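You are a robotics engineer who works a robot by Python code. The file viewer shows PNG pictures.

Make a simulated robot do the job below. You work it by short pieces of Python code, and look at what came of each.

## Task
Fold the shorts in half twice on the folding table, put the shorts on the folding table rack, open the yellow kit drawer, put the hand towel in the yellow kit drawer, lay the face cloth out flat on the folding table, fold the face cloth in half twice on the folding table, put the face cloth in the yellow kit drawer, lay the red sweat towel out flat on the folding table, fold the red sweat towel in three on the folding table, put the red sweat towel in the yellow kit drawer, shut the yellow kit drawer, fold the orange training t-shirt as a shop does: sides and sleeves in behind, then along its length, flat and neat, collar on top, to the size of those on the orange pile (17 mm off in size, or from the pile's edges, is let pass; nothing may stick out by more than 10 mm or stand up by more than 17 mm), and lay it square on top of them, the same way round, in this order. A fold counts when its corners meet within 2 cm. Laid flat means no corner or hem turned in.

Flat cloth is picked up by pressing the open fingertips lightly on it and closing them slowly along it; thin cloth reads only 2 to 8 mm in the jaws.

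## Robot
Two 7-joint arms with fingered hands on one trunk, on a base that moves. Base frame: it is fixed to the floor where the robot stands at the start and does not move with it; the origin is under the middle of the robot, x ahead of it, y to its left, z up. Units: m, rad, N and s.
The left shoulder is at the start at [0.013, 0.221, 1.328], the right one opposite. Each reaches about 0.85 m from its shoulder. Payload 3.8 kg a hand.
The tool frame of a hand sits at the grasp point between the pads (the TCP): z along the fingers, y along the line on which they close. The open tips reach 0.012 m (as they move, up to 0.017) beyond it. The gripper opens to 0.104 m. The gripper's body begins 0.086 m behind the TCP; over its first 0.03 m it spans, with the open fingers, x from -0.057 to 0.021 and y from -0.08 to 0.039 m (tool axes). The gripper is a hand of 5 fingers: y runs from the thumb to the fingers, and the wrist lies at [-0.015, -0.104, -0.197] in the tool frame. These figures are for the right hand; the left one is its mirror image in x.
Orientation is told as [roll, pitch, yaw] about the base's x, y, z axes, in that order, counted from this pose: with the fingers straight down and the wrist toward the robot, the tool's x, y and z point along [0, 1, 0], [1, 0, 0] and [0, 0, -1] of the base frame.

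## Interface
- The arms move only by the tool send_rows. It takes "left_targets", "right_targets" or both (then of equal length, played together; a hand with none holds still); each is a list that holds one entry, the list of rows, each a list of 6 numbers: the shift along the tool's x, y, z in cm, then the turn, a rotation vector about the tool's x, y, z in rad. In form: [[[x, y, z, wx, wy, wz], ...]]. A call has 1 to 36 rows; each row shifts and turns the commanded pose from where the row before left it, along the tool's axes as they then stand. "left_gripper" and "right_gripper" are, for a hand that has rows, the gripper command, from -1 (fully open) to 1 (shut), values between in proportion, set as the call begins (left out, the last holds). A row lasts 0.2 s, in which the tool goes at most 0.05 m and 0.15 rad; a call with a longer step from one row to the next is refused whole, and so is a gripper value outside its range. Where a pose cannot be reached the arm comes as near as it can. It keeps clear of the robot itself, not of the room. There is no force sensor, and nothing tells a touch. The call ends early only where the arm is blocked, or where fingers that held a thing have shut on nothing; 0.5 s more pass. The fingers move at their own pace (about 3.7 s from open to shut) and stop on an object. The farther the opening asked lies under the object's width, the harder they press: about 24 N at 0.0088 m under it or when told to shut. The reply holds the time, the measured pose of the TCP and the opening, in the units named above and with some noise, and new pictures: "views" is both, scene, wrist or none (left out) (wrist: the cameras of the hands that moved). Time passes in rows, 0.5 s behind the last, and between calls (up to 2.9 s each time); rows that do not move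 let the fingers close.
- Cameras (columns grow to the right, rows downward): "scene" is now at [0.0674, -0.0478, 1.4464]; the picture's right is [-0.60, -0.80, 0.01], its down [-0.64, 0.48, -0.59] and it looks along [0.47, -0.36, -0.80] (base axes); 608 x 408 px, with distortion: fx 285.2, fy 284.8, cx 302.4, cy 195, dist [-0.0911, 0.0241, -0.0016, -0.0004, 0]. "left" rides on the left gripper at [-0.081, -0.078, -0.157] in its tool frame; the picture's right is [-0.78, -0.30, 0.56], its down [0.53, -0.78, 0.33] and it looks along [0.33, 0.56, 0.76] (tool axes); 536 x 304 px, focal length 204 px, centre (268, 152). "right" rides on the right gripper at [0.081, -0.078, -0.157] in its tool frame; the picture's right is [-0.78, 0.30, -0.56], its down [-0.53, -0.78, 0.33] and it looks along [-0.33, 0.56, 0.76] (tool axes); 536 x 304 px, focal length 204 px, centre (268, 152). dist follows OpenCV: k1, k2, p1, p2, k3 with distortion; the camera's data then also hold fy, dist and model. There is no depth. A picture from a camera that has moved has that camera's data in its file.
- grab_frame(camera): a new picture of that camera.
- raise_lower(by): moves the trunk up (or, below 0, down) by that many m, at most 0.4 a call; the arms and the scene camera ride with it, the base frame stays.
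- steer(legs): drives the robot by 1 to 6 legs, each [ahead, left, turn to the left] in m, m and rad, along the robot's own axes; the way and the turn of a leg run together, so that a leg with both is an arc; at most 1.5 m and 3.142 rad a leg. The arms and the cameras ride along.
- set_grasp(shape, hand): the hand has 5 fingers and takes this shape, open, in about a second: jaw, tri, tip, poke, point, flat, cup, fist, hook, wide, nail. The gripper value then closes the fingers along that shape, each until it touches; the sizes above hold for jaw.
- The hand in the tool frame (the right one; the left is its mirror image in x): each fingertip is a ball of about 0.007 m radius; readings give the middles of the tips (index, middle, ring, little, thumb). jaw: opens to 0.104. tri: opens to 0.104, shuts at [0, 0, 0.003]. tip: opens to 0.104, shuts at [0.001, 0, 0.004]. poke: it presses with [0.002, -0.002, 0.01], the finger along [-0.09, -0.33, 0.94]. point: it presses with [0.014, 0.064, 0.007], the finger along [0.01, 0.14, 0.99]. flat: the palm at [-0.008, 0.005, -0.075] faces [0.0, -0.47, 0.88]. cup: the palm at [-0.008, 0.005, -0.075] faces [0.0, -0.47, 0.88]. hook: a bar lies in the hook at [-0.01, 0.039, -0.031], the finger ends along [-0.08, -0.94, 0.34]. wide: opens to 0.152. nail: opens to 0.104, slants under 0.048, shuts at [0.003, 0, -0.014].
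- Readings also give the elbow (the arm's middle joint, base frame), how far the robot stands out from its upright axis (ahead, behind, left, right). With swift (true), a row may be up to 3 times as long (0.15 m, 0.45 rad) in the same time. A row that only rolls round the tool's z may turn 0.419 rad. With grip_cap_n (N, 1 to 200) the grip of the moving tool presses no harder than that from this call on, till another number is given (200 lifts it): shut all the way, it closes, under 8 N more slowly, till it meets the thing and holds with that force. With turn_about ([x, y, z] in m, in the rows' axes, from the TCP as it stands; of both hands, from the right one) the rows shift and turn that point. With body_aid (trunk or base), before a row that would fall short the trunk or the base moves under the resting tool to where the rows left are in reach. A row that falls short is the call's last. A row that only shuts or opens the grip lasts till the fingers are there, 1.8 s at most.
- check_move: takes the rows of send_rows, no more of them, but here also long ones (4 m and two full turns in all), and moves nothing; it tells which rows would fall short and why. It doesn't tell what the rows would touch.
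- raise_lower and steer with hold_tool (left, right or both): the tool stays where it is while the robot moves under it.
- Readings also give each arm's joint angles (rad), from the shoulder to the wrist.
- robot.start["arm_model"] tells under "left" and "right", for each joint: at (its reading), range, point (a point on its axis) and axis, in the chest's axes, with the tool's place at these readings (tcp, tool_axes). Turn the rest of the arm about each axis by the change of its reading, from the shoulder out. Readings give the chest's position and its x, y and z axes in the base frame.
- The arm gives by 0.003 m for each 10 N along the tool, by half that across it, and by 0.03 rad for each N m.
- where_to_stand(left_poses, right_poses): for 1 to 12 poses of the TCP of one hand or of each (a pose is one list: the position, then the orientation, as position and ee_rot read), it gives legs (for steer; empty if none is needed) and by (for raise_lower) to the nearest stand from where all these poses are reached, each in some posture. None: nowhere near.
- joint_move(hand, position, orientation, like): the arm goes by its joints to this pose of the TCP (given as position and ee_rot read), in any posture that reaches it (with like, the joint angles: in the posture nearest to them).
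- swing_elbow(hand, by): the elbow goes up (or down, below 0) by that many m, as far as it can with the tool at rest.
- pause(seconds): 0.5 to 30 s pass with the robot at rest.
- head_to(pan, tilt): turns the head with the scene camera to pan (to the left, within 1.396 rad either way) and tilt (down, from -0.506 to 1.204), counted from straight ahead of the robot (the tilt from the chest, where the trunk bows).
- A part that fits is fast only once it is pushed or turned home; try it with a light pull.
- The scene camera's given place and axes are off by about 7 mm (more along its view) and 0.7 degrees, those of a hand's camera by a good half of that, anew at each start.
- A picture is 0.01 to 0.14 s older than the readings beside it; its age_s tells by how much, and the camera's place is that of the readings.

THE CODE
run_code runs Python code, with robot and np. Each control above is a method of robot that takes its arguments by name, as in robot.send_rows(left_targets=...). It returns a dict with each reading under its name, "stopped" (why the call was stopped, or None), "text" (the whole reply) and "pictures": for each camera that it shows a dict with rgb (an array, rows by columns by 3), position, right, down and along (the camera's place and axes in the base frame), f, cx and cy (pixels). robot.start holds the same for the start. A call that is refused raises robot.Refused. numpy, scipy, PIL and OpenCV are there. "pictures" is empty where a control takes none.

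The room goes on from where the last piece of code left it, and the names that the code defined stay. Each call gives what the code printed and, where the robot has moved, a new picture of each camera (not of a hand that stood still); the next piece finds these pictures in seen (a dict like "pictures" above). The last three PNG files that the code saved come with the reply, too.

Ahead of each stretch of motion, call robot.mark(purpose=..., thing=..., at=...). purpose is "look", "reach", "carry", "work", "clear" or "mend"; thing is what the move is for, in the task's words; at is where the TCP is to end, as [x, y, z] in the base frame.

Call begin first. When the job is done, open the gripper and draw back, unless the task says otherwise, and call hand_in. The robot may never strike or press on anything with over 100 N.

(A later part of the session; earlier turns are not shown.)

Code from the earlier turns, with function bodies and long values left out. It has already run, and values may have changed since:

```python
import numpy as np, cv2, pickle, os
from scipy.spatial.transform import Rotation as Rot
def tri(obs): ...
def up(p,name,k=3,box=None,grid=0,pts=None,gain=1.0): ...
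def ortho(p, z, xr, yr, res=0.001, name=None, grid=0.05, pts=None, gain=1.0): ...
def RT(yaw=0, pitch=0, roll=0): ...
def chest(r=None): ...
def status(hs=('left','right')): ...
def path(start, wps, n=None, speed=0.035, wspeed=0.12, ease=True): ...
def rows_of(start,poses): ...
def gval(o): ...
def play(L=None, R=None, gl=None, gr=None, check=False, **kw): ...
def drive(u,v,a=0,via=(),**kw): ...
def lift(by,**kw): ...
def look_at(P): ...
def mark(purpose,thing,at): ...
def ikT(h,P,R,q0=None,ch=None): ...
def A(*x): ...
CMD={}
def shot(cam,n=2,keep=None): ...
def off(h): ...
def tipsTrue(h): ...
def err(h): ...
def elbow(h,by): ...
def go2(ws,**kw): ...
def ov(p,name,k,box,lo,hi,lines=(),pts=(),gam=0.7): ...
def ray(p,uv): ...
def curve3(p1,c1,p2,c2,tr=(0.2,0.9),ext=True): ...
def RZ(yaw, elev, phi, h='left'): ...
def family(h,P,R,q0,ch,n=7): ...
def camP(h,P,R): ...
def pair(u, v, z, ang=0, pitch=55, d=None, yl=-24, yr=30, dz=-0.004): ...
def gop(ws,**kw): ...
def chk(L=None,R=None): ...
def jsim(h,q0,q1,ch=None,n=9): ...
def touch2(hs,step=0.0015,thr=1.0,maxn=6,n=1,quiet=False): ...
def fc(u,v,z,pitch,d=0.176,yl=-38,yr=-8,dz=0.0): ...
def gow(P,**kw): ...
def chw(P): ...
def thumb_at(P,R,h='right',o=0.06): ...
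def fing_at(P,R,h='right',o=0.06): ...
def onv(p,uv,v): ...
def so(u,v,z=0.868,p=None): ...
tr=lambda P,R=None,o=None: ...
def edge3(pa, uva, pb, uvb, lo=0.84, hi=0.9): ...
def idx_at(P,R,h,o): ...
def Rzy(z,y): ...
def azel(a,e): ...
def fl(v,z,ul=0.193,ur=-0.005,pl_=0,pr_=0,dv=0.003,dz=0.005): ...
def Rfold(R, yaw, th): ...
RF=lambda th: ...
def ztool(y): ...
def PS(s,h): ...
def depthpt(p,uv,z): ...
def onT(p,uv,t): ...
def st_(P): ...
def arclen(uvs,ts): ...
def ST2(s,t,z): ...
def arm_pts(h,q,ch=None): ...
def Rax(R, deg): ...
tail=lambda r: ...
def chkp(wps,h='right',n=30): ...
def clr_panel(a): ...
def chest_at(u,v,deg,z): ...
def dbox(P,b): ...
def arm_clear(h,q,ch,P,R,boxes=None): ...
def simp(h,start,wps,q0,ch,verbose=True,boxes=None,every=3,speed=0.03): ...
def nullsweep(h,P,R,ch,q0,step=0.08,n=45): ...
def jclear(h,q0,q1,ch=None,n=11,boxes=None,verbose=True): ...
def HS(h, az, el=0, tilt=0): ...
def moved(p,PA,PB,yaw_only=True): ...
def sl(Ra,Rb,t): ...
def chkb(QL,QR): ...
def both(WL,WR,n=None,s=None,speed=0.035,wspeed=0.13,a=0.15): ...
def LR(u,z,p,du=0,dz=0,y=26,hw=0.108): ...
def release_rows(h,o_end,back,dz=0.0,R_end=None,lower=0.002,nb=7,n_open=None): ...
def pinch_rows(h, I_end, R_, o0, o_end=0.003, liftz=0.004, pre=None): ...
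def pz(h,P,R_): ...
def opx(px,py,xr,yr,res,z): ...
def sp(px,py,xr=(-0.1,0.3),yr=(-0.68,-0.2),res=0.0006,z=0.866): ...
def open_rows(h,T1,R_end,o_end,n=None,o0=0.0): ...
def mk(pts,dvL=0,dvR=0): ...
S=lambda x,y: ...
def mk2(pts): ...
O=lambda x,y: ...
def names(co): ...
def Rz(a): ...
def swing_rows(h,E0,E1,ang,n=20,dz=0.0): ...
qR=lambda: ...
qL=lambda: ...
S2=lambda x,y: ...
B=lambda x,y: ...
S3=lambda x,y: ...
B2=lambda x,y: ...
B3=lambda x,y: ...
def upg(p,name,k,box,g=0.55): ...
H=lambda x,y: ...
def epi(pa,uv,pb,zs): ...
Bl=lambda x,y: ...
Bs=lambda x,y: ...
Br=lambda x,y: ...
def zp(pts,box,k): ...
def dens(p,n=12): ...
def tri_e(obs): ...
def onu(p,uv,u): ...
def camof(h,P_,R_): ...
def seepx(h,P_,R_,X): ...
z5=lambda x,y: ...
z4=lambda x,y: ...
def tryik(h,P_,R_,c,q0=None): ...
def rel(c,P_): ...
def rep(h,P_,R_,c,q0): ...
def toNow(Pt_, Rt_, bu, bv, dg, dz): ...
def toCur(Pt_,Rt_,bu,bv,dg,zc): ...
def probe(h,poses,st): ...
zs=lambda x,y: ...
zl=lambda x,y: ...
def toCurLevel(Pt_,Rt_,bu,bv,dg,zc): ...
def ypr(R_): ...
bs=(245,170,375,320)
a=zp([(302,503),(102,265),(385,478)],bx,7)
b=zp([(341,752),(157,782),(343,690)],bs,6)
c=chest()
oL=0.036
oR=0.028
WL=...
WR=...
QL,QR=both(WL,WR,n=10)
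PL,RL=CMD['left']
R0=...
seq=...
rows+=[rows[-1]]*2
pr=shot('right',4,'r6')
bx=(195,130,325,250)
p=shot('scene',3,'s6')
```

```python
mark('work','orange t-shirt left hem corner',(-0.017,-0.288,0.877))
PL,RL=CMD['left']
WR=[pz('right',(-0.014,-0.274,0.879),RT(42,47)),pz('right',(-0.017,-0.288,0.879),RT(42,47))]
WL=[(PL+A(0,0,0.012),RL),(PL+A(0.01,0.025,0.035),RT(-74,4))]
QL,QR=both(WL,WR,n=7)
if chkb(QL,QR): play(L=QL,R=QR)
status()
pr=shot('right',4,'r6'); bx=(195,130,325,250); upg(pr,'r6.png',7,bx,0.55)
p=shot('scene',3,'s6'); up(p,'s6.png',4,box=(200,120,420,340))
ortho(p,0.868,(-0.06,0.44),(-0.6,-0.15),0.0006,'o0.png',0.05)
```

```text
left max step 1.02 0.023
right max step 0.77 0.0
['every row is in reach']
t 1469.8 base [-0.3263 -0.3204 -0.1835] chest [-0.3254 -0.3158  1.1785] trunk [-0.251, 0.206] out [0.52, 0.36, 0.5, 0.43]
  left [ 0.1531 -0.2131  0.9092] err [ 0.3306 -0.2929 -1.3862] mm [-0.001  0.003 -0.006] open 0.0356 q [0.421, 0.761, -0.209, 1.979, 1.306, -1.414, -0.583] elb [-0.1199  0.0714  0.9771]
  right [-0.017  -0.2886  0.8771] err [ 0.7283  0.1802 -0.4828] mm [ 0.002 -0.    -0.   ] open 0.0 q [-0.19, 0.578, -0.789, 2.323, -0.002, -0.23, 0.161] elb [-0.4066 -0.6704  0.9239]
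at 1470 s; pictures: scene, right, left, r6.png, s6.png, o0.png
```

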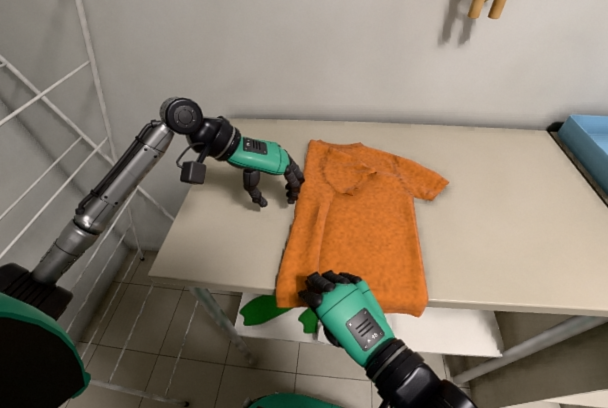

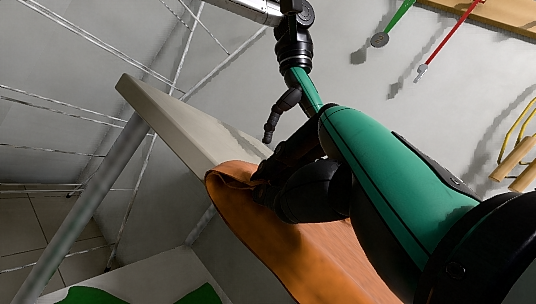

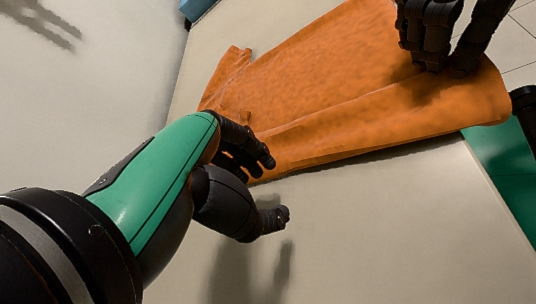

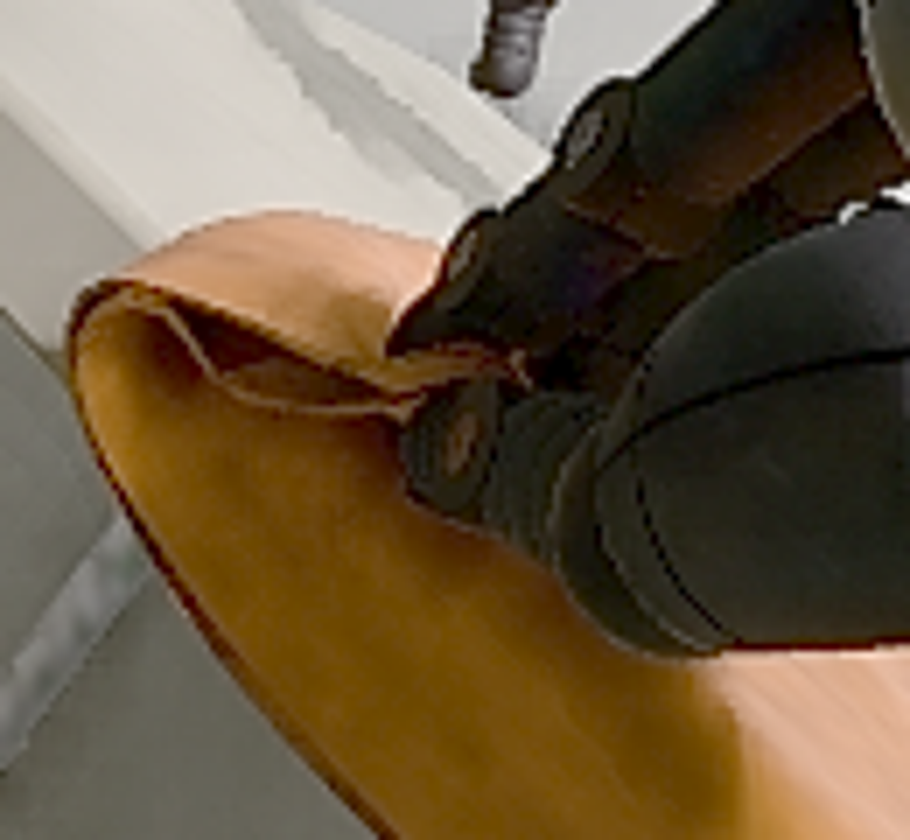

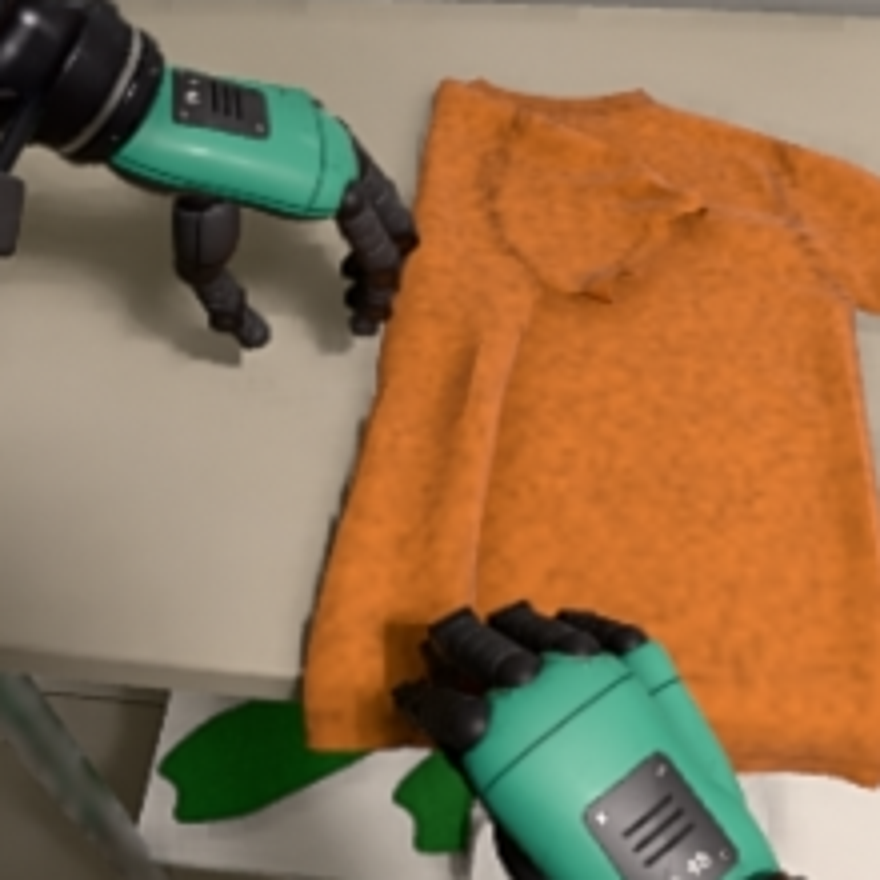

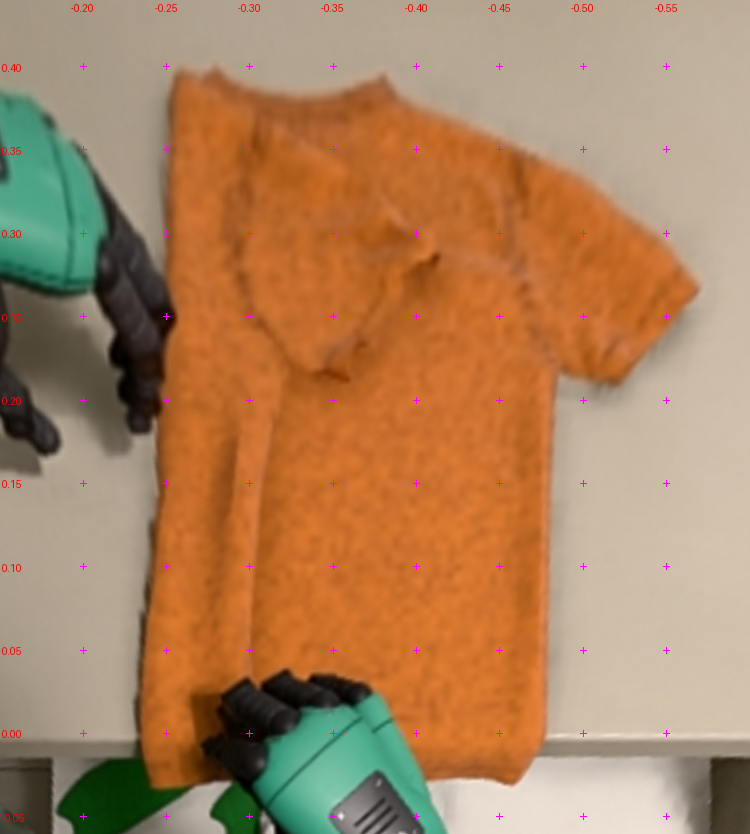

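```python
def RL_roll(yaw,pitch,th,h='left'):
    # edge-pinch pose rolled by th (deg) about the hand's long axis; th>0 lifts the right side
    R0=RT(yaw,pitch); ax=R0@A(0,0.104,0.197); ax/=np.linalg.norm(ax)
    return Rot.from_rotvec(-np.radians(th)*ax).as_matrix()@R0
def evalpath(h,poses,c,q0):
    q=np.array(q0,float); out=[]
    for i in range(10): q,e=ikT(h,poses[0][0],poses[0][1],q,c)
    qa=q.copy(); emax=e; cl=9; 
    for P_,R_ in path(poses[0],poses[1:],speed=0.03,ease=False):
        q,e=ikT(h,P_,R_,q,c); emax=max(emax,e); 
        pts=arm_pts(h,q,c); 
        out.append(np.r_[q,rel(c,P_+R_@A(-0.015 if h=='right' else 0.015,-0.104,-0.197))])
    out=np.array(out)
    return emax,qa,q,out
hemL=lambda yaw:[(A(-0.012,-0.458,0.866),RL_roll(yaw,55,0)),(A(-0.014,-0.445,0.905),RL_roll(yaw,52,40)),(A(-0.014,-0.405,0.922),RL_roll(yaw,50,85)),(A(-0.014,-0.365,0.905),RL_roll(yaw,50,120)),(A(-0.014,-0.35,0.888),RL_roll(yaw,50,145))]
slvR=[(A(0.268,-0.53,0.875),RT(66,2)),(A(0.268,-0.48,0.962),RT(68,0)),(A(0.27,-0.40,0.972),RT(68,-4)),(A(0.272,-0.305,0.893),RT(68,-10))]
for st in [(-0.385,-0.45,5,1.22),(-0.385,-0.50,0,1.22),(-0.385,-0.55,0,1.22),(-0.385,-0.55,8,1.22),(-0.41,-0.50,0,1.22),(-0.385,-0.50,0,1.30),(-0.385,-0.45,-8,1.25),(-0.36,-0.55,0,1.28)]:
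    c=chest_at(*st); print(st)
    for yaw in (-15,-28):
        e,qa,qb,o=evalpath('left',hemL(yaw),c,[-0.7,0.3,-0.5,2.3,-0.3,-0.1,0.2])
        print('  L',yaw,round(e,3),np.round(qa,2),np.round(qb,2),'q4max',o[:,3].max().round(2),'wr',o[0,7:].round(2),o[-1,7:].round(2))
    e,qa,qb,o=evalpath('right',slvR,c,[0.76,0.66,-0.26,1.28,1.27,-1.44,-0.94])
    print('  R',round(e,3),np.round(qa,2),np.round(qb,2))
```

```text
(-0.385, -0.45, 5, 1.22)
  L -15 0.0 [-0.6  -0.15 -0.44  1.98 -0.46  0.21  0.07] [-0.75 -0.37 -0.16  2.21  0.71 -0.37  1.33] q4max 2.25 wr [ 0.2   0.05 -0.3 ] [ 0.2   0.13 -0.28]
  L -28 0.0 [-0.41  0.2  -0.52  2.   -0.28  0.12  0.21] [-0.64 -0.12 -0.1   2.21  0.84 -0.53  1.41] q4max 2.27 wr [ 0.23  0.09 -0.3 ] [ 0.22  0.18 -0.28]
  R 0.058 [ 1.01  0.26 -0.5   0.82  1.1  -1.23 -0.97] [ 1.3  -0.24 -0.87  0.36  0.97 -1.12 -0.67]
(-0.385, -0.5, 0, 1.22)
  L -15 0.0 [-0.66 -0.07 -0.3   2.08 -0.4   0.22  0.15] [-0.76 -0.26  0.    2.27  0.84 -0.37  1.41] q4max 2.34 wr [ 0.2   0.11 -0.3 ] [ 0.19  0.19 -0.28]
  L -28 0.0 [-0.52  0.29 -0.35  2.09 -0.23  0.18  0.26] [-0.7   0.12  0.03  2.25  1.01 -0.41  1.52] q4max 2.33 wr [ 0.22  0.16 -0.3 ] [ 0.2   0.24 -0.28]
  R 0.15 [ 1.18  0.01 -0.57  0.5   1.08 -1.13 -1.04] [ 1.3  -0.25 -1.08  0.36  1.07 -1.08 -0.57]
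(-0.385, -0.55, 0, 1.22)
  L -15 0.0 [-0.67  0.06 -0.21  2.13 -0.32  0.22  0.22] [-0.74 -0.1   0.12  2.27  0.94 -0.38  1.5 ] q4max 2.36 wr [ 0.2   0.16 -0.3 ] [ 0.19  0.24 -0.28]
  L -28 0.0 [-0.56  0.41 -0.24  2.11 -0.16  0.23  0.32] [-0.74  0.43  0.08  2.22  1.2  -0.24  1.61] q4max 2.33 wr [ 0.22  0.21 -0.3 ] [ 0.2   0.29 -0.28]
  R 0.198 [ 1.31 -0.16 -0.56  0.19  1.08 -1.03 -1.11] [ 1.31 -0.24 -1.26  0.38  1.2  -1.04 -0.47]
(-0.385, -0.55, 8, 1.22)
  L -15 0.0 [-0.54  0.15 -0.33  2.07 -0.3   0.17  0.22] [-0.63 -0.14  0.05  2.22  0.88 -0.5   1.47] q4max 2.31 wr [ 0.22  0.14 -0.3 ] [ 0.22  0.22 -0.28]
  L -28 0.0 [-0.38  0.49 -0.41  2.05 -0.12  0.19  0.33] [-0.57  0.37 -0.01  2.17  1.12 -0.41  1.6 ] q4max 2.27 wr [ 0.24  0.18 -0.3 ] [ 0.24  0.27 -0.28]
  R 0.114 [ 1.03  0.15 -0.56  0.8   1.01 -1.15 -0.82] [ 1.39 -0.37 -0.99  0.06  1.07 -0.99 -0.63]
(-0.41, -0.5, 0, 1.22)
  L -15 0.0 [-0.57 -0.06 -0.29  2.04 -0.38  0.18  0.16] [-0.67 -0.35  0.05  2.23  0.8  -0.46  1.38] q4max 2.29 wr [ 0.22  0.11 -0.3 ] [ 0.21  0.19 -0.28]
  L -28 0.0 [-0.43  0.3  -0.36  2.04 -0.21  0.14  0.28] [-0.6   0.04  0.05  2.2   0.97 -0.5   1.51] q4max 2.28 wr [ 0.24  0.16 -0.3 ] [ 0.23  0.24 -0.28]
  R 0.152 [ 1.3   0.03 -1.04  0.36  1.56 -1.03 -1.08] [ 1.35 -0.23 -1.39  0.36  1.45 -1.02 -0.58]
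(-0.385, -0.5, 0, 1.3)
  L -15 0.0 [-0.57 -0.11 -0.22  1.75 -0.36  0.42  0.12] [-0.66  0.04 -0.1   1.95  0.92 -0.06  1.53] q4max 2.03 wr [ 0.2   0.11 -0.39] [ 0.19  0.19 -0.37]
  L -28 0.0 [-0.46  0.21 -0.34  1.75 -0.24  0.39  0.25] [-0.57  0.49 -0.25  1.93  1.08  0.01  1.68] q4max 2.02 wr [ 0.22  0.16 -0.39] [ 0.2   0.24 -0.37]
  R 0.165 [ 1.11  0.03 -1.11  0.36  1.64 -0.91 -1.17] [ 1.17 -0.22 -1.48  0.36  1.5  -0.91 -0.61]
(-0.385, -0.45, -8, 1.25)
  L -15 0.0 [-0.7  -0.3  -0.23  1.94 -0.45  0.37  0.05] [-0.82 -0.27 -0.07  2.16  0.83 -0.14  1.4 ] q4max 2.22 wr [ 0.19  0.09 -0.34] [ 0.17  0.17 -0.32]
  L -28 0.0 [-0.6   0.06 -0.29  1.97 -0.33  0.27  0.19] [-0.77  0.04 -0.04  2.17  0.97 -0.22  1.48] q4max 2.24 wr [ 0.2   0.13 -0.34] [ 0.18  0.21 -0.32]
  R 0.183 [ 1.21 -0.04 -1.01  0.36  1.52 -1.04 -1.18] [ 1.27 -0.23 -1.39  0.36  1.43 -1.01 -0.66]
(-0.36, -0.55, 0, 1.28)
  L -15 0.0 [-0.69  0.02 -0.18  1.91 -0.31  0.41  0.18] [-0.78  0.23 -0.04  2.06  1.01 -0.02  1.62] q4max 2.17 wr [ 0.17  0.16 -0.37] [ 0.16  0.24 -0.35]
  L -28 0.0 [-0.59  0.34 -0.26  1.9  -0.2   0.41  0.3 ] [-0.71  0.75 -0.2   2.02  1.11  0.16  1.85] q4max 2.14 wr [ 0.19  0.21 -0.37] [ 0.18  0.29 -0.35]
  R 0.2 [ 1.16 -0.08 -1.03  0.31  1.52 -0.9  -1.09] [ 1.21 -0.23 -1.51  0.36  1.46 -0.92 -0.49]
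at 1470 s; pictures: none, as the robot has not moved
```

```python
def slv(h,y0,y1,p1):
    return [(A(0.266,-0.535,0.875),RT(y0,2)),(A(0.268,-0.48,0.962),RT((2*y0+y1)/3,2)),(A(0.27,-0.40,0.972),RT((y0+2*y1)/3,p1/2)),(A(0.272,-0.305,0.893),RT(y1,p1))]
def RR_roll(yaw,pitch,th): return RL_roll(yaw,pitch,th)
print('A: right on sleeve, left on hem')
for st in [(-0.35,-0.42,10,1.22),(-0.35,-0.45,10,1.22),(-0.35,-0.47,15,1.22),(-0.33,-0.47,12,1.22),(-0.36,-0.45,15,1.20),(-0.34,-0.50,18,1.22)]:
    c=chest_at(*st); print(st)
    for yaw in (-20,-32):
        e,qa,qb,o=evalpath('left',hemL(yaw),c,[-0.7,0.3,-0.5,2.3,-0.3,-0.1,0.2])
        print('  L',yaw,round(e,3),np.round(qa,2),np.round(qb,2),'q4max',o[:,3].max().round(2),'wr',o[0,7:].round(2),o[-1,7:].round(2))
    e,qa,qb,o=evalpath('right',slv('right',58,62,0),c,[0.76,0.66,-0.26,1.28,1.27,-1.44,-0.94])
    print('  R',round(e,3),np.round(qa,2),np.round(qb,2))
print('here, right on sleeve'); c=chest()
e,qa,qb,o=evalpath('right',slv('right',58,62,0),c,[0.76,0.66,-0.26,1.28,1.27,-1.44,-0.94]); print('  R',round(e,3),np.round(qa,2),np.round(qb,2))
```

```text
A: right on sleeve, left on hem
(-0.35, -0.42, 10, 1.22)
  L -20 0.0 [-0.6  -0.04 -0.57  1.97 -0.45  0.2   0.07] [-0.81 -0.25 -0.28  2.21  0.74 -0.38  1.28] q4max 2.25 wr [ 0.17  0.03 -0.31] [ 0.18  0.11 -0.28]
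  L -32 0.0 [-0.37  0.26 -0.67  1.99 -0.28  0.11  0.2 ] [-0.67 -0.02 -0.23  2.22  0.84 -0.52  1.39] q4max 2.27 wr [ 0.2   0.06 -0.3 ] [ 0.2   0.15 -0.28]
  R 0.0 [ 0.69  0.53 -0.37  1.34  1.06 -1.24 -0.67] [ 1.02  0.06 -0.65  0.93  0.84 -1.14 -0.48]
(-0.35, -0.45, 10, 1.22)
  L -20 0.0 [-0.59  0.04 -0.53  2.02 -0.41  0.19  0.12] [-0.78 -0.18 -0.21  2.24  0.79 -0.41  1.34] q4max 2.29 wr [ 0.18  0.06 -0.31] [ 0.18  0.14 -0.28]
  L -32 0.0 [-0.37  0.34 -0.63  2.03 -0.24  0.13  0.23] [-0.65  0.1  -0.18  2.23  0.92 -0.5   1.45] q4max 2.29 wr [ 0.21  0.09 -0.3 ] [ 0.21  0.18 -0.28]
  R 0.0 [ 0.71  0.48 -0.41  1.33  1.02 -1.22 -0.62] [ 1.07 -0.02 -0.66  0.81  0.82 -1.1  -0.48]
(-0.35, -0.47, 15, 1.22)
  L -20 0.0 [-0.5   0.14 -0.58  2.02 -0.35  0.15  0.15] [-0.71 -0.14 -0.2   2.22  0.8  -0.49  1.36] q4max 2.28 wr [ 0.19  0.06 -0.3 ] [ 0.2   0.14 -0.28]
  L -32 0.0 [-0.27  0.42 -0.7   2.02 -0.19  0.13  0.27] [-0.56  0.2  -0.21  2.19  0.95 -0.52  1.5 ] q4max 2.26 wr [ 0.22  0.1  -0.3 ] [ 0.23  0.18 -0.28]
  R 0.0 [ 0.63  0.55 -0.36  1.43  1.01 -1.21 -0.54] [ 1.03  0.06 -0.64  0.91  0.79 -1.11 -0.4 ]
(-0.33, -0.47, 12, 1.22)
  L -20 0.0 [-0.62  0.12 -0.53  2.07 -0.39  0.21  0.14] [-0.8  -0.05 -0.2   2.27  0.85 -0.38  1.39] q4max 2.33 wr [ 0.17  0.08 -0.31] [ 0.17  0.16 -0.28]
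  L -32 0.0 [-0.41  0.42 -0.62  2.07 -0.22  0.16  0.24] [-0.67  0.27 -0.19  2.25  1.   -0.42  1.49] q4max 2.32 wr [ 0.2   0.11 -0.3 ] [ 0.2   0.2  -0.28]
  R 0.0 [ 0.62  0.52 -0.4   1.47  0.99 -1.22 -0.52] [ 1.01  0.02 -0.68  0.96  0.77 -1.13 -0.37]
(-0.36, -0.45, 15, 1.2)
  L -20 0.0 [-0.48  0.1  -0.63  2.05 -0.38  0.08  0.12] [-0.74 -0.3  -0.24  2.27  0.71 -0.57  1.29] q4max 2.31 wr [ 0.19  0.04 -0.28] [ 0.2   0.12 -0.26]
  L -32 0.0 [-0.23  0.38 -0.74  2.06 -0.21  0.04  0.25] [-0.57  0.01 -0.21  2.25  0.83 -0.65  1.46] q4max 2.31 wr [ 0.22  0.07 -0.28] [ 0.23  0.16 -0.25]
  R 0.0 [ 0.66  0.59 -0.32  1.44  1.05 -1.26 -0.56] [ 1.05  0.12 -0.63  1.    0.82 -1.18 -0.39]
(-0.34, -0.5, 18, 1.22)
  L -20 0.0 [-0.47  0.26 -0.58  2.05 -0.3   0.15  0.19] [-0.67 -0.02 -0.17  2.22  0.86 -0.51  1.42] q4max 2.29 wr [ 0.19  0.09 -0.3 ] [ 0.21  0.17 -0.28]
  L -32 0.0 [-0.23  0.53 -0.71  2.03 -0.15  0.16  0.31] [-0.51  0.4  -0.24  2.18  1.05 -0.46  1.57] q4max 2.27 wr [ 0.23  0.12 -0.3 ] [ 0.24  0.2  -0.28]
  R 0.0 [ 0.57  0.58 -0.35  1.52  0.97 -1.2  -0.45] [ 1.01  0.07 -0.65  0.96  0.75 -1.12 -0.32]
here, right on sleeve
  R 0.0 [ 1.01  0.3  -0.52  1.07  1.13 -1.37 -0.9 ] [ 1.15 -0.11 -0.74  0.9   0.96 -1.25 -0.64]
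at 1470 s; pictures: none, as the robot has not moved
```

```python
mark('clear','orange t-shirt left hem corner',(-0.02,-0.345,0.91))
rows=release_rows('right',0.028,A(-0.014,-0.026,0),dz=0.002,R_end=RT(42,50),lower=0.006,nb=4,n_open=4)
P_,R_=rows[-1]
rows+=path(rows[-1],[(P_+A(0.0,-0.018,0.018),RT(42,46)),(P_+A(0.02,-0.04,0.045),RT(44,38))],n=5)
print([np.round(r[0],3).tolist() for r in rows])
if 'every row' in robot.check_move(right_targets=[rows_of(CMD['right'],rows).tolist()])['text']:
    play(R=rows,gr=gval(0.028))
status()
pr=shot('right',4,'r6'); bx=(175,110,325,250); upg(pr,'r6.png',6,bx,0.55)
p=shot('scene',3,'s6'); up(p,'s6.png',4,box=(240,120,460,340))
ortho(p,0.868,(-0.06,0.44),(-0.6,-0.15),0.0006,'o0.png',0.05)
```

```text
[[-0.016, -0.288, 0.878], [-0.014, -0.286, 0.878], [-0.012, -0.285, 0.879], [-0.01, -0.283, 0.88], [-0.01, -0.286, 0.882], [-0.015, -0.295, 0.884], [-0.02, -0.304, 0.885], [-0.022, -0.308, 0.885], [-0.022, -0.314, 0.892], [-0.022, -0.326, 0.903], [-0.018, -0.336, 0.915], [-0.009, -0.344, 0.925], [-0.002, -0.348, 0.93]]
t 1469.8 base [-0.3263 -0.3204 -0.1835] chest [-0.3254 -0.3158  1.1785] trunk [-0.251, 0.206] out [0.52, 0.36, 0.5, 0.43]
  left [ 0.1531 -0.2131  0.9092] err [ 0.3306 -0.2929 -1.3862] mm [-0.001  0.003 -0.006] open 0.0356 q [0.421, 0.761, -0.209, 1.979, 1.306, -1.414, -0.583] elb [-0.1199  0.0714  0.9771]
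  right [-0.017  -0.2886  0.8771] err [ 0.7283  0.1802 -0.4828] mm [ 0.002 -0.    -0.   ] open 0.0 q [-0.19, 0.578, -0.789, 2.323, -0.002, -0.23, 0.161] elb [-0.4066 -0.6704  0.9239]
at 1470 s; pictures: scene, r6.png, s6.png, o0.png
```

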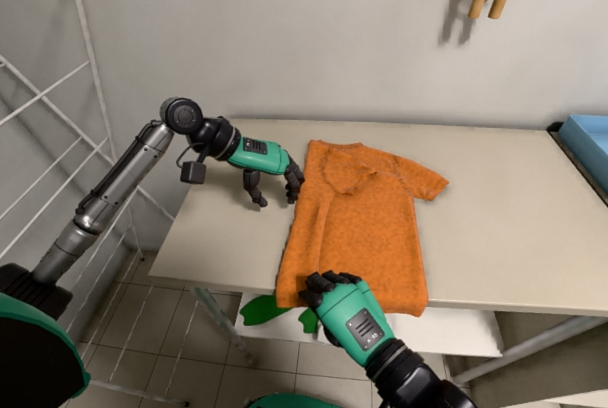

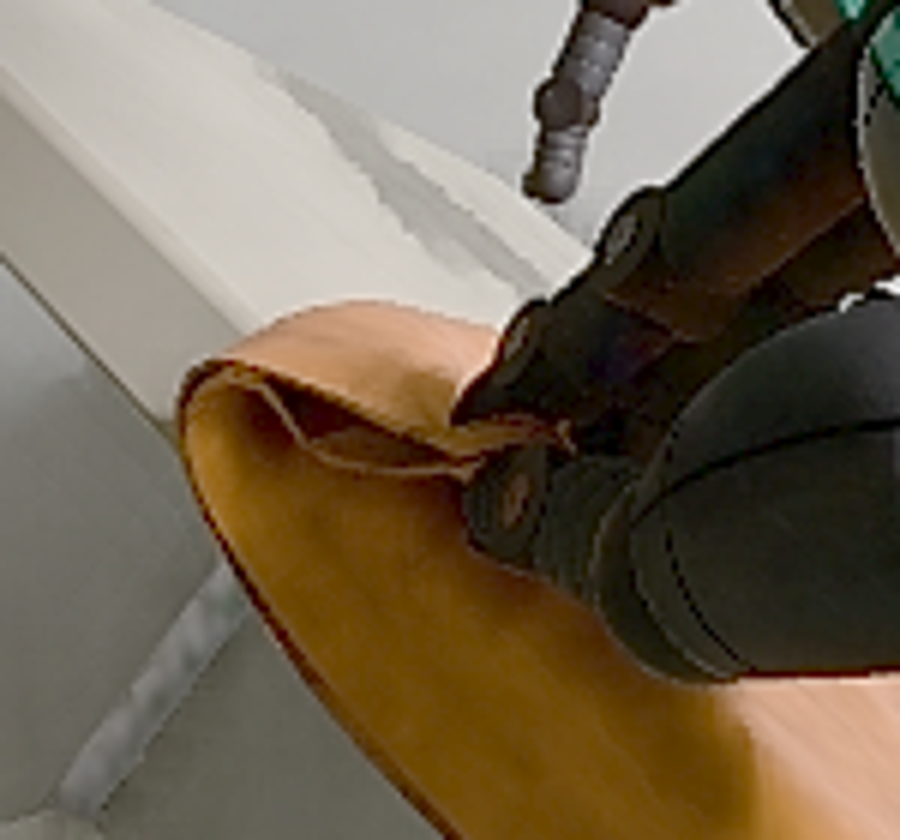

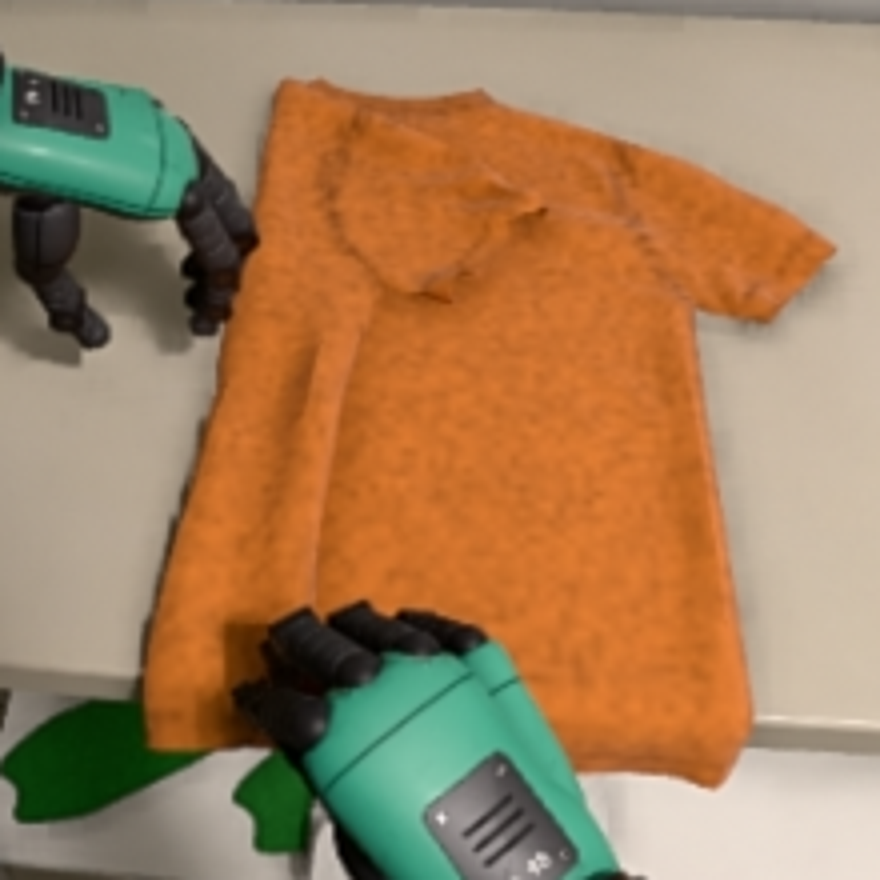

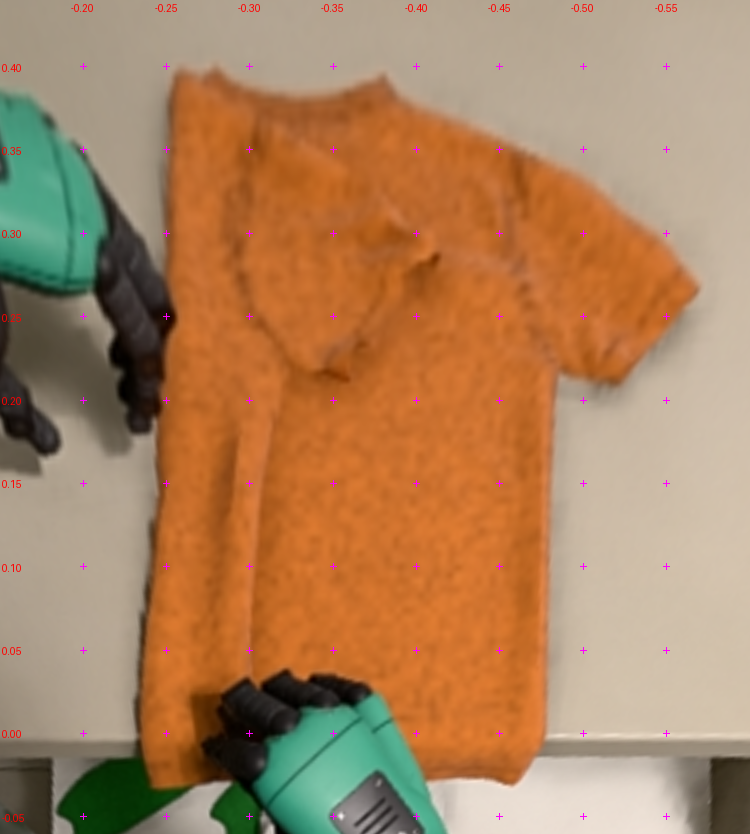

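```python
print(robot.check_move(right_targets=[rows_of(CMD['right'],rows).tolist()])['text'].split('\n')[0])
rows=release_rows('right',0.028,A(-0.012,-0.026,0),dz=0.002,R_end=RT(46,50),lower=0.006,nb=4,n_open=4)
P_,R_=rows[-1]
rows+=path(rows[-1],[(P_+A(0.004,-0.016,0.016),RT(52,48)),(P_+A(0.04,-0.03,0.04),RT(58,38))],n=6)
t=robot.check_move(right_targets=[rows_of(CMD['right'],rows).tolist()])['text']; print(t.split('\n')[0])
if 'every row' in t:
    play(R=rows,gr=gval(0.028))
    status()
    pr=shot('right',4,'r6'); bx=(165,110,325,250); upg(pr,'r6.png',6,bx,0.55)
    p=shot('scene',3,'s6'); up(p,'s6.png',4,box=(240,120,460,340))
```

```text
right hand would fall short: row 12 (row 12: joint 4 at its end (1 is at the shoulder); short by 0.009 m and 0.035 rad; the last pose is in reach with the trunk moved by 0.05 m; with body_aid the robot looks for a place from which the rows are in reach)
every row is in reach
t 1473.0 base [-0.3263 -0.3204 -0.1835] chest [-0.3254 -0.316   1.1784] trunk [-0.251, 0.206] out [0.52, 0.36, 0.5, 0.52]
  left [ 0.1532 -0.2128  0.9092] err [ 0.4801 -0.0143 -1.3862] mm [ 0.001  0.004 -0.007] open 0.0356 q [0.421, 0.761, -0.211, 1.979, 1.306, -1.415, -0.583] elb [-0.1198  0.0716  0.9782]
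  right [ 0.0192 -0.3375  0.9246] err [ 0.1734 -0.1471 -0.8928] mm [-0.     0.    -0.003] open 0.0292 q [0.796, 1.033, -1.258, 2.346, 0.674, -0.234, 0.272] elb [-0.2536 -0.7941  1.045 ]
at 1473 s; pictures: scene, right, r6.png, s6.png
```

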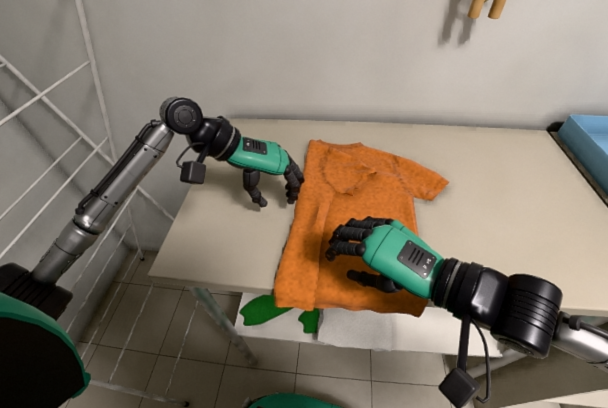

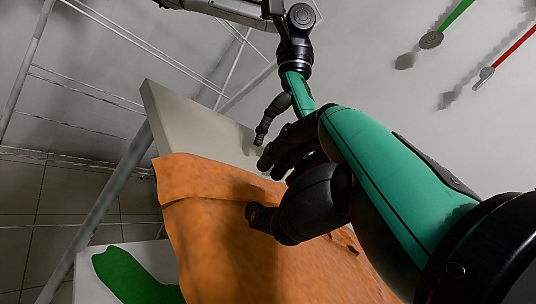

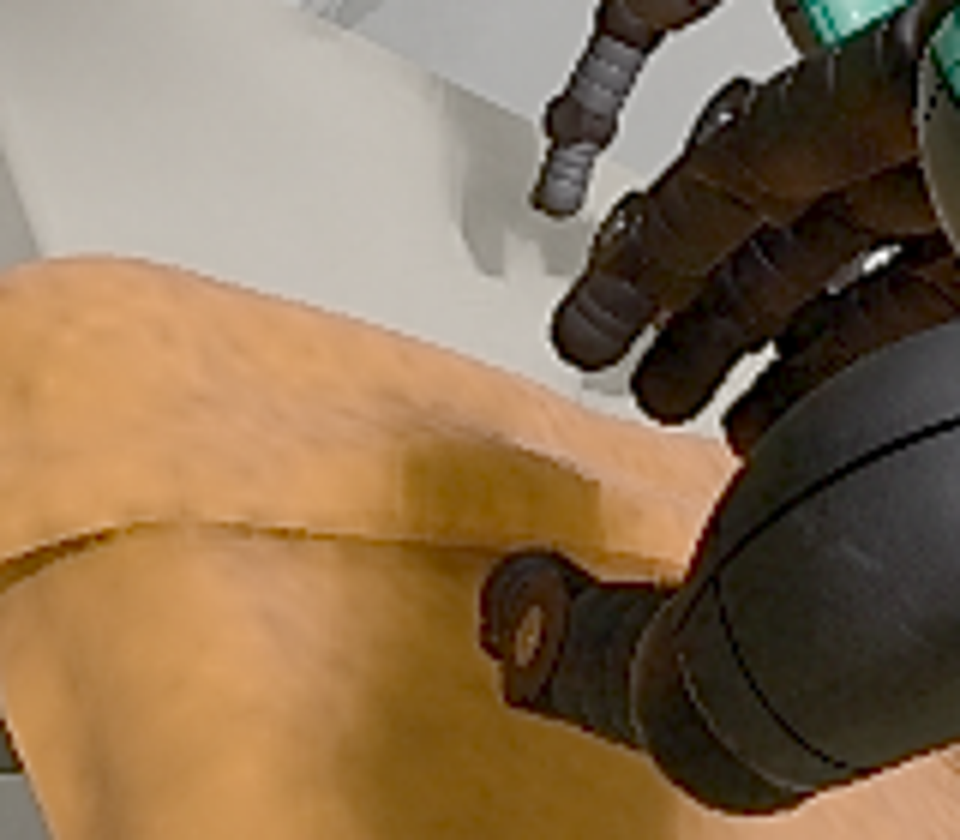

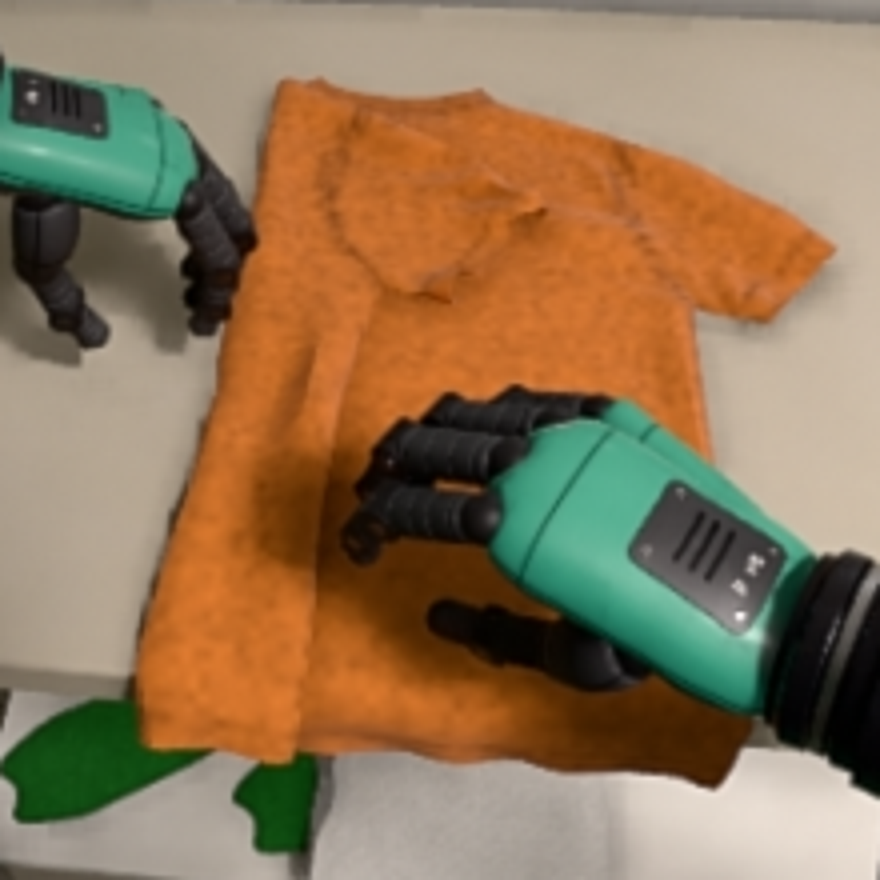

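```python
mark('reach','orange t-shirt right side and sleeve',(0.266,-0.535,0.90))
lift(0.042)
drive(-0.345,-0.49,15)
look_at(A(0.16,-0.40,0.86))
status()
p=shot('scene',3,'s7'); up(p,'s7.png',2)
ortho(p,0.865,(-0.06,0.44),(-0.6,-0.15),0.0006,'o0.png',0.05)
```

```text
t 1477.5 base [-0.3464 -0.4845  0.2685] chest [-0.3543 -0.4878  1.2214] trunk [-0.293, 0.164] out [0.52, 0.36, 0.51, 0.52]
  left [ 0.0443 -0.1844  0.9511] err [ 0.0711  1.0025 -0.2   ] mm [-0.001 -0.001 -0.001] open 0.0356 q [0.456, 0.838, -0.319, 1.934, 1.36, -1.328, -0.571] elb [-0.3328 -0.0337  1.042 ]
  right [-0.0228 -0.3544  0.967 ] err [-0.2891  1.2674  0.    ] mm [-0.002  0.    -0.   ] open 0.0292 q [0.764, 1.014, -1.25, 2.306, 0.784, -0.225, 0.171] elb [-0.0792 -0.8829  1.0879]
at 1478 s; pictures: scene, right, left, s7.png, o0.png
```

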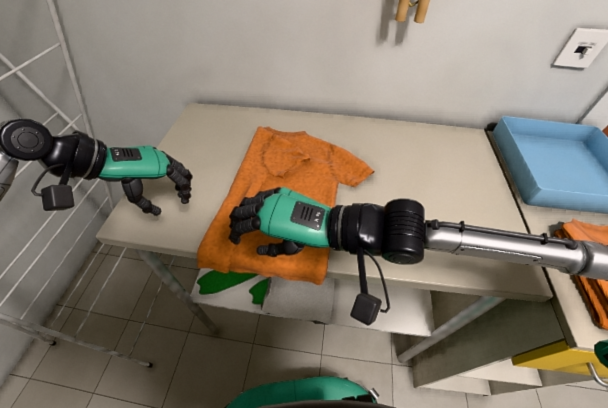

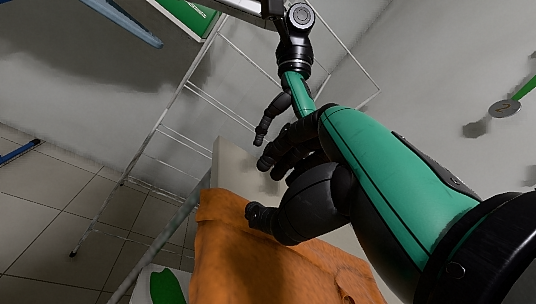

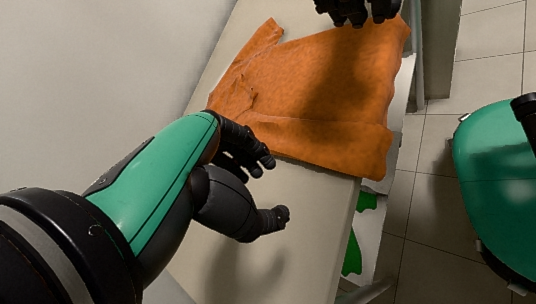

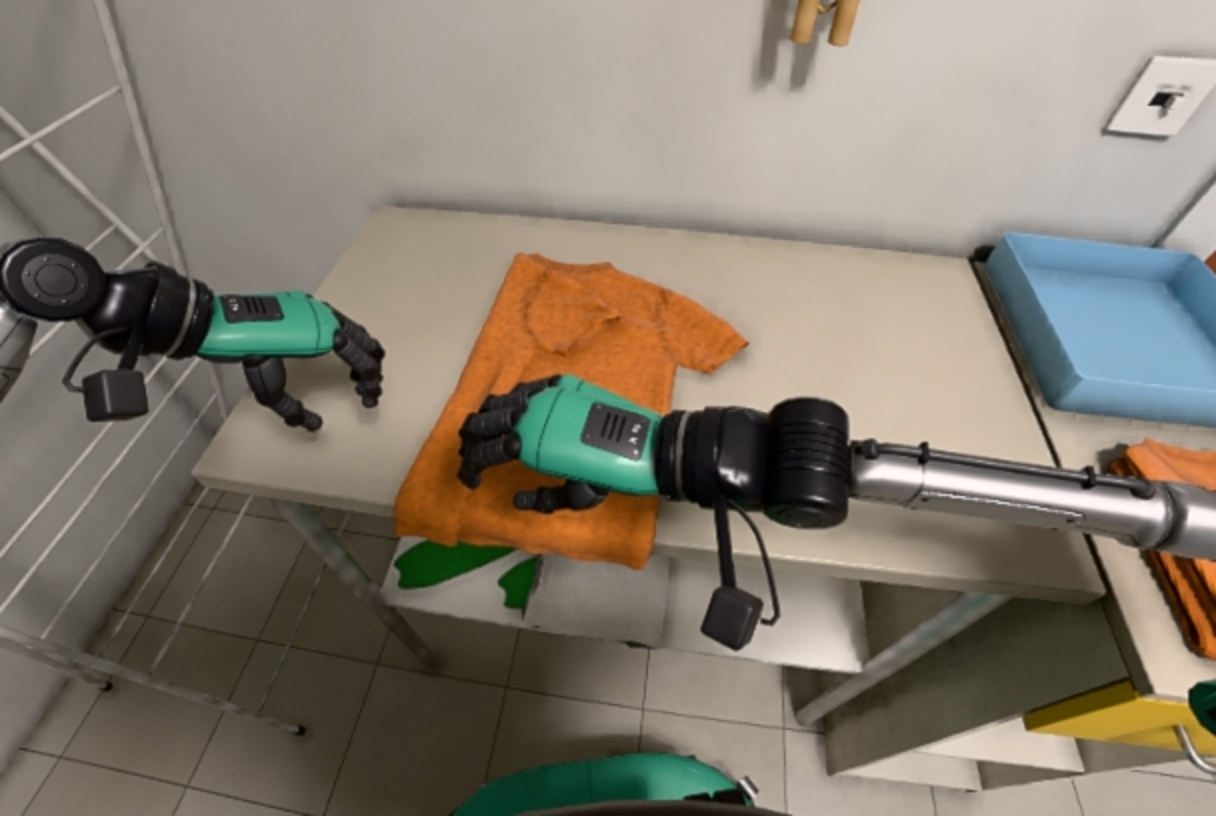

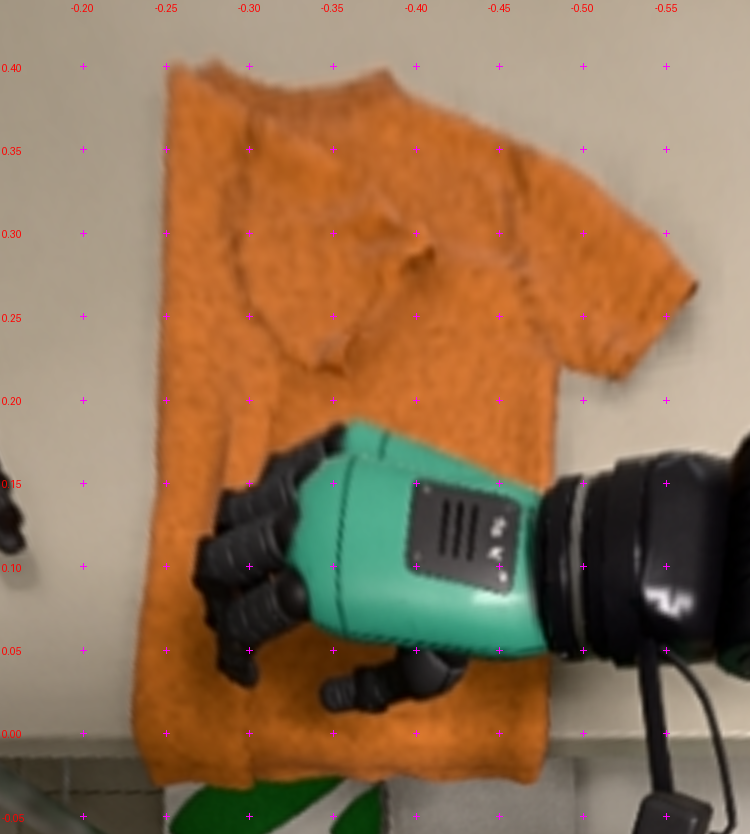

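```python
oL=0.05; oR=0.029
endL=thumb_at(A(-0.052,-0.445,0.836),RT(-22,55),'left',oL)
endR=thumb_at(A(0.259,-0.553,0.880),RT(60,2),'right',oR)
print(ypr(CMD['left'][1]),ypr(CMD['right'][1]))
WL=[pz('left',(0.02,-0.27,0.95),RT(-42,22)),pz('left',(-0.02,-0.38,0.925),RT(-31,43)),endL]
WR=[pz('right',(0.09,-0.45,0.965),RT(76,26)),pz('right',(0.22,-0.52,0.94),RT(66,10)),endR]
QL,QR=both(WL,WR,n=16)
if chkb(QL,QR):
    mark('reach','orange t-shirt right sleeve and hem corner',endR[0]+off('right'))
    play(L=QL,R=QR,gl=gval(oL))
    status(); print(tipsTrue('left')[[0,1,4]]); print(tipsTrue('right')[[0,1,4]])
    pl=shot('left',4,'l8'); bx=(200,110,400,270); upg(pl,'l8.png',5,bx,0.7)
    pr=shot('right',3,'r8'); upg(pr,'r8.png',5,(160,110,360,280),0.7)
    p=shot('scene',3,'s8'); up(p,'s8.png',4,box=(200,110,440,340))
```

```text
(np.float64(-48.2), array([-3.8, -0.2, -0. ])) (np.float64(83.6), array([-38.2,  -0. ,   0. ]))
left max step 2.94 0.079
right max step 3.14 0.063
['every row is in reach']
t 1481.2 base [-0.3464 -0.4845  0.2685] chest [-0.3543 -0.488   1.2212] trunk [-0.293, 0.164] out [0.65, 0.36, 0.4, 0.5]
  left [-0.0362 -0.4509  0.8666] err [-0.1036  1.0934  0.5467] mm [0.001 0.004 0.   ] open 0.0482 q [-0.435, 0.443, -0.693, 2.093, 0.712, 0.229, -0.726] elb [-0.5118 -0.1898  0.9702]
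  right [ 0.2682 -0.5323  0.8828] err [-0.7548  1.1294  0.2985] mm [-0.003  0.004 -0.002] open 0.0292 q [1.34, 0.913, -1.546, 1.436, 1.649, -0.686, -0.372] elb [-0.0147 -0.8445  1.1592]
[[-0.0194 -0.465   0.8894]
 [-0.0125 -0.4492  0.8895]
 [-0.0529 -0.4462  0.8369]]
[[ 0.2763 -0.5124  0.8818]
 [ 0.2912 -0.5209  0.8817]
 [ 0.2595 -0.5523  0.8814]]
at 1481 s; pictures: scene, right, left, l8.png, r8.png, s8.png
```

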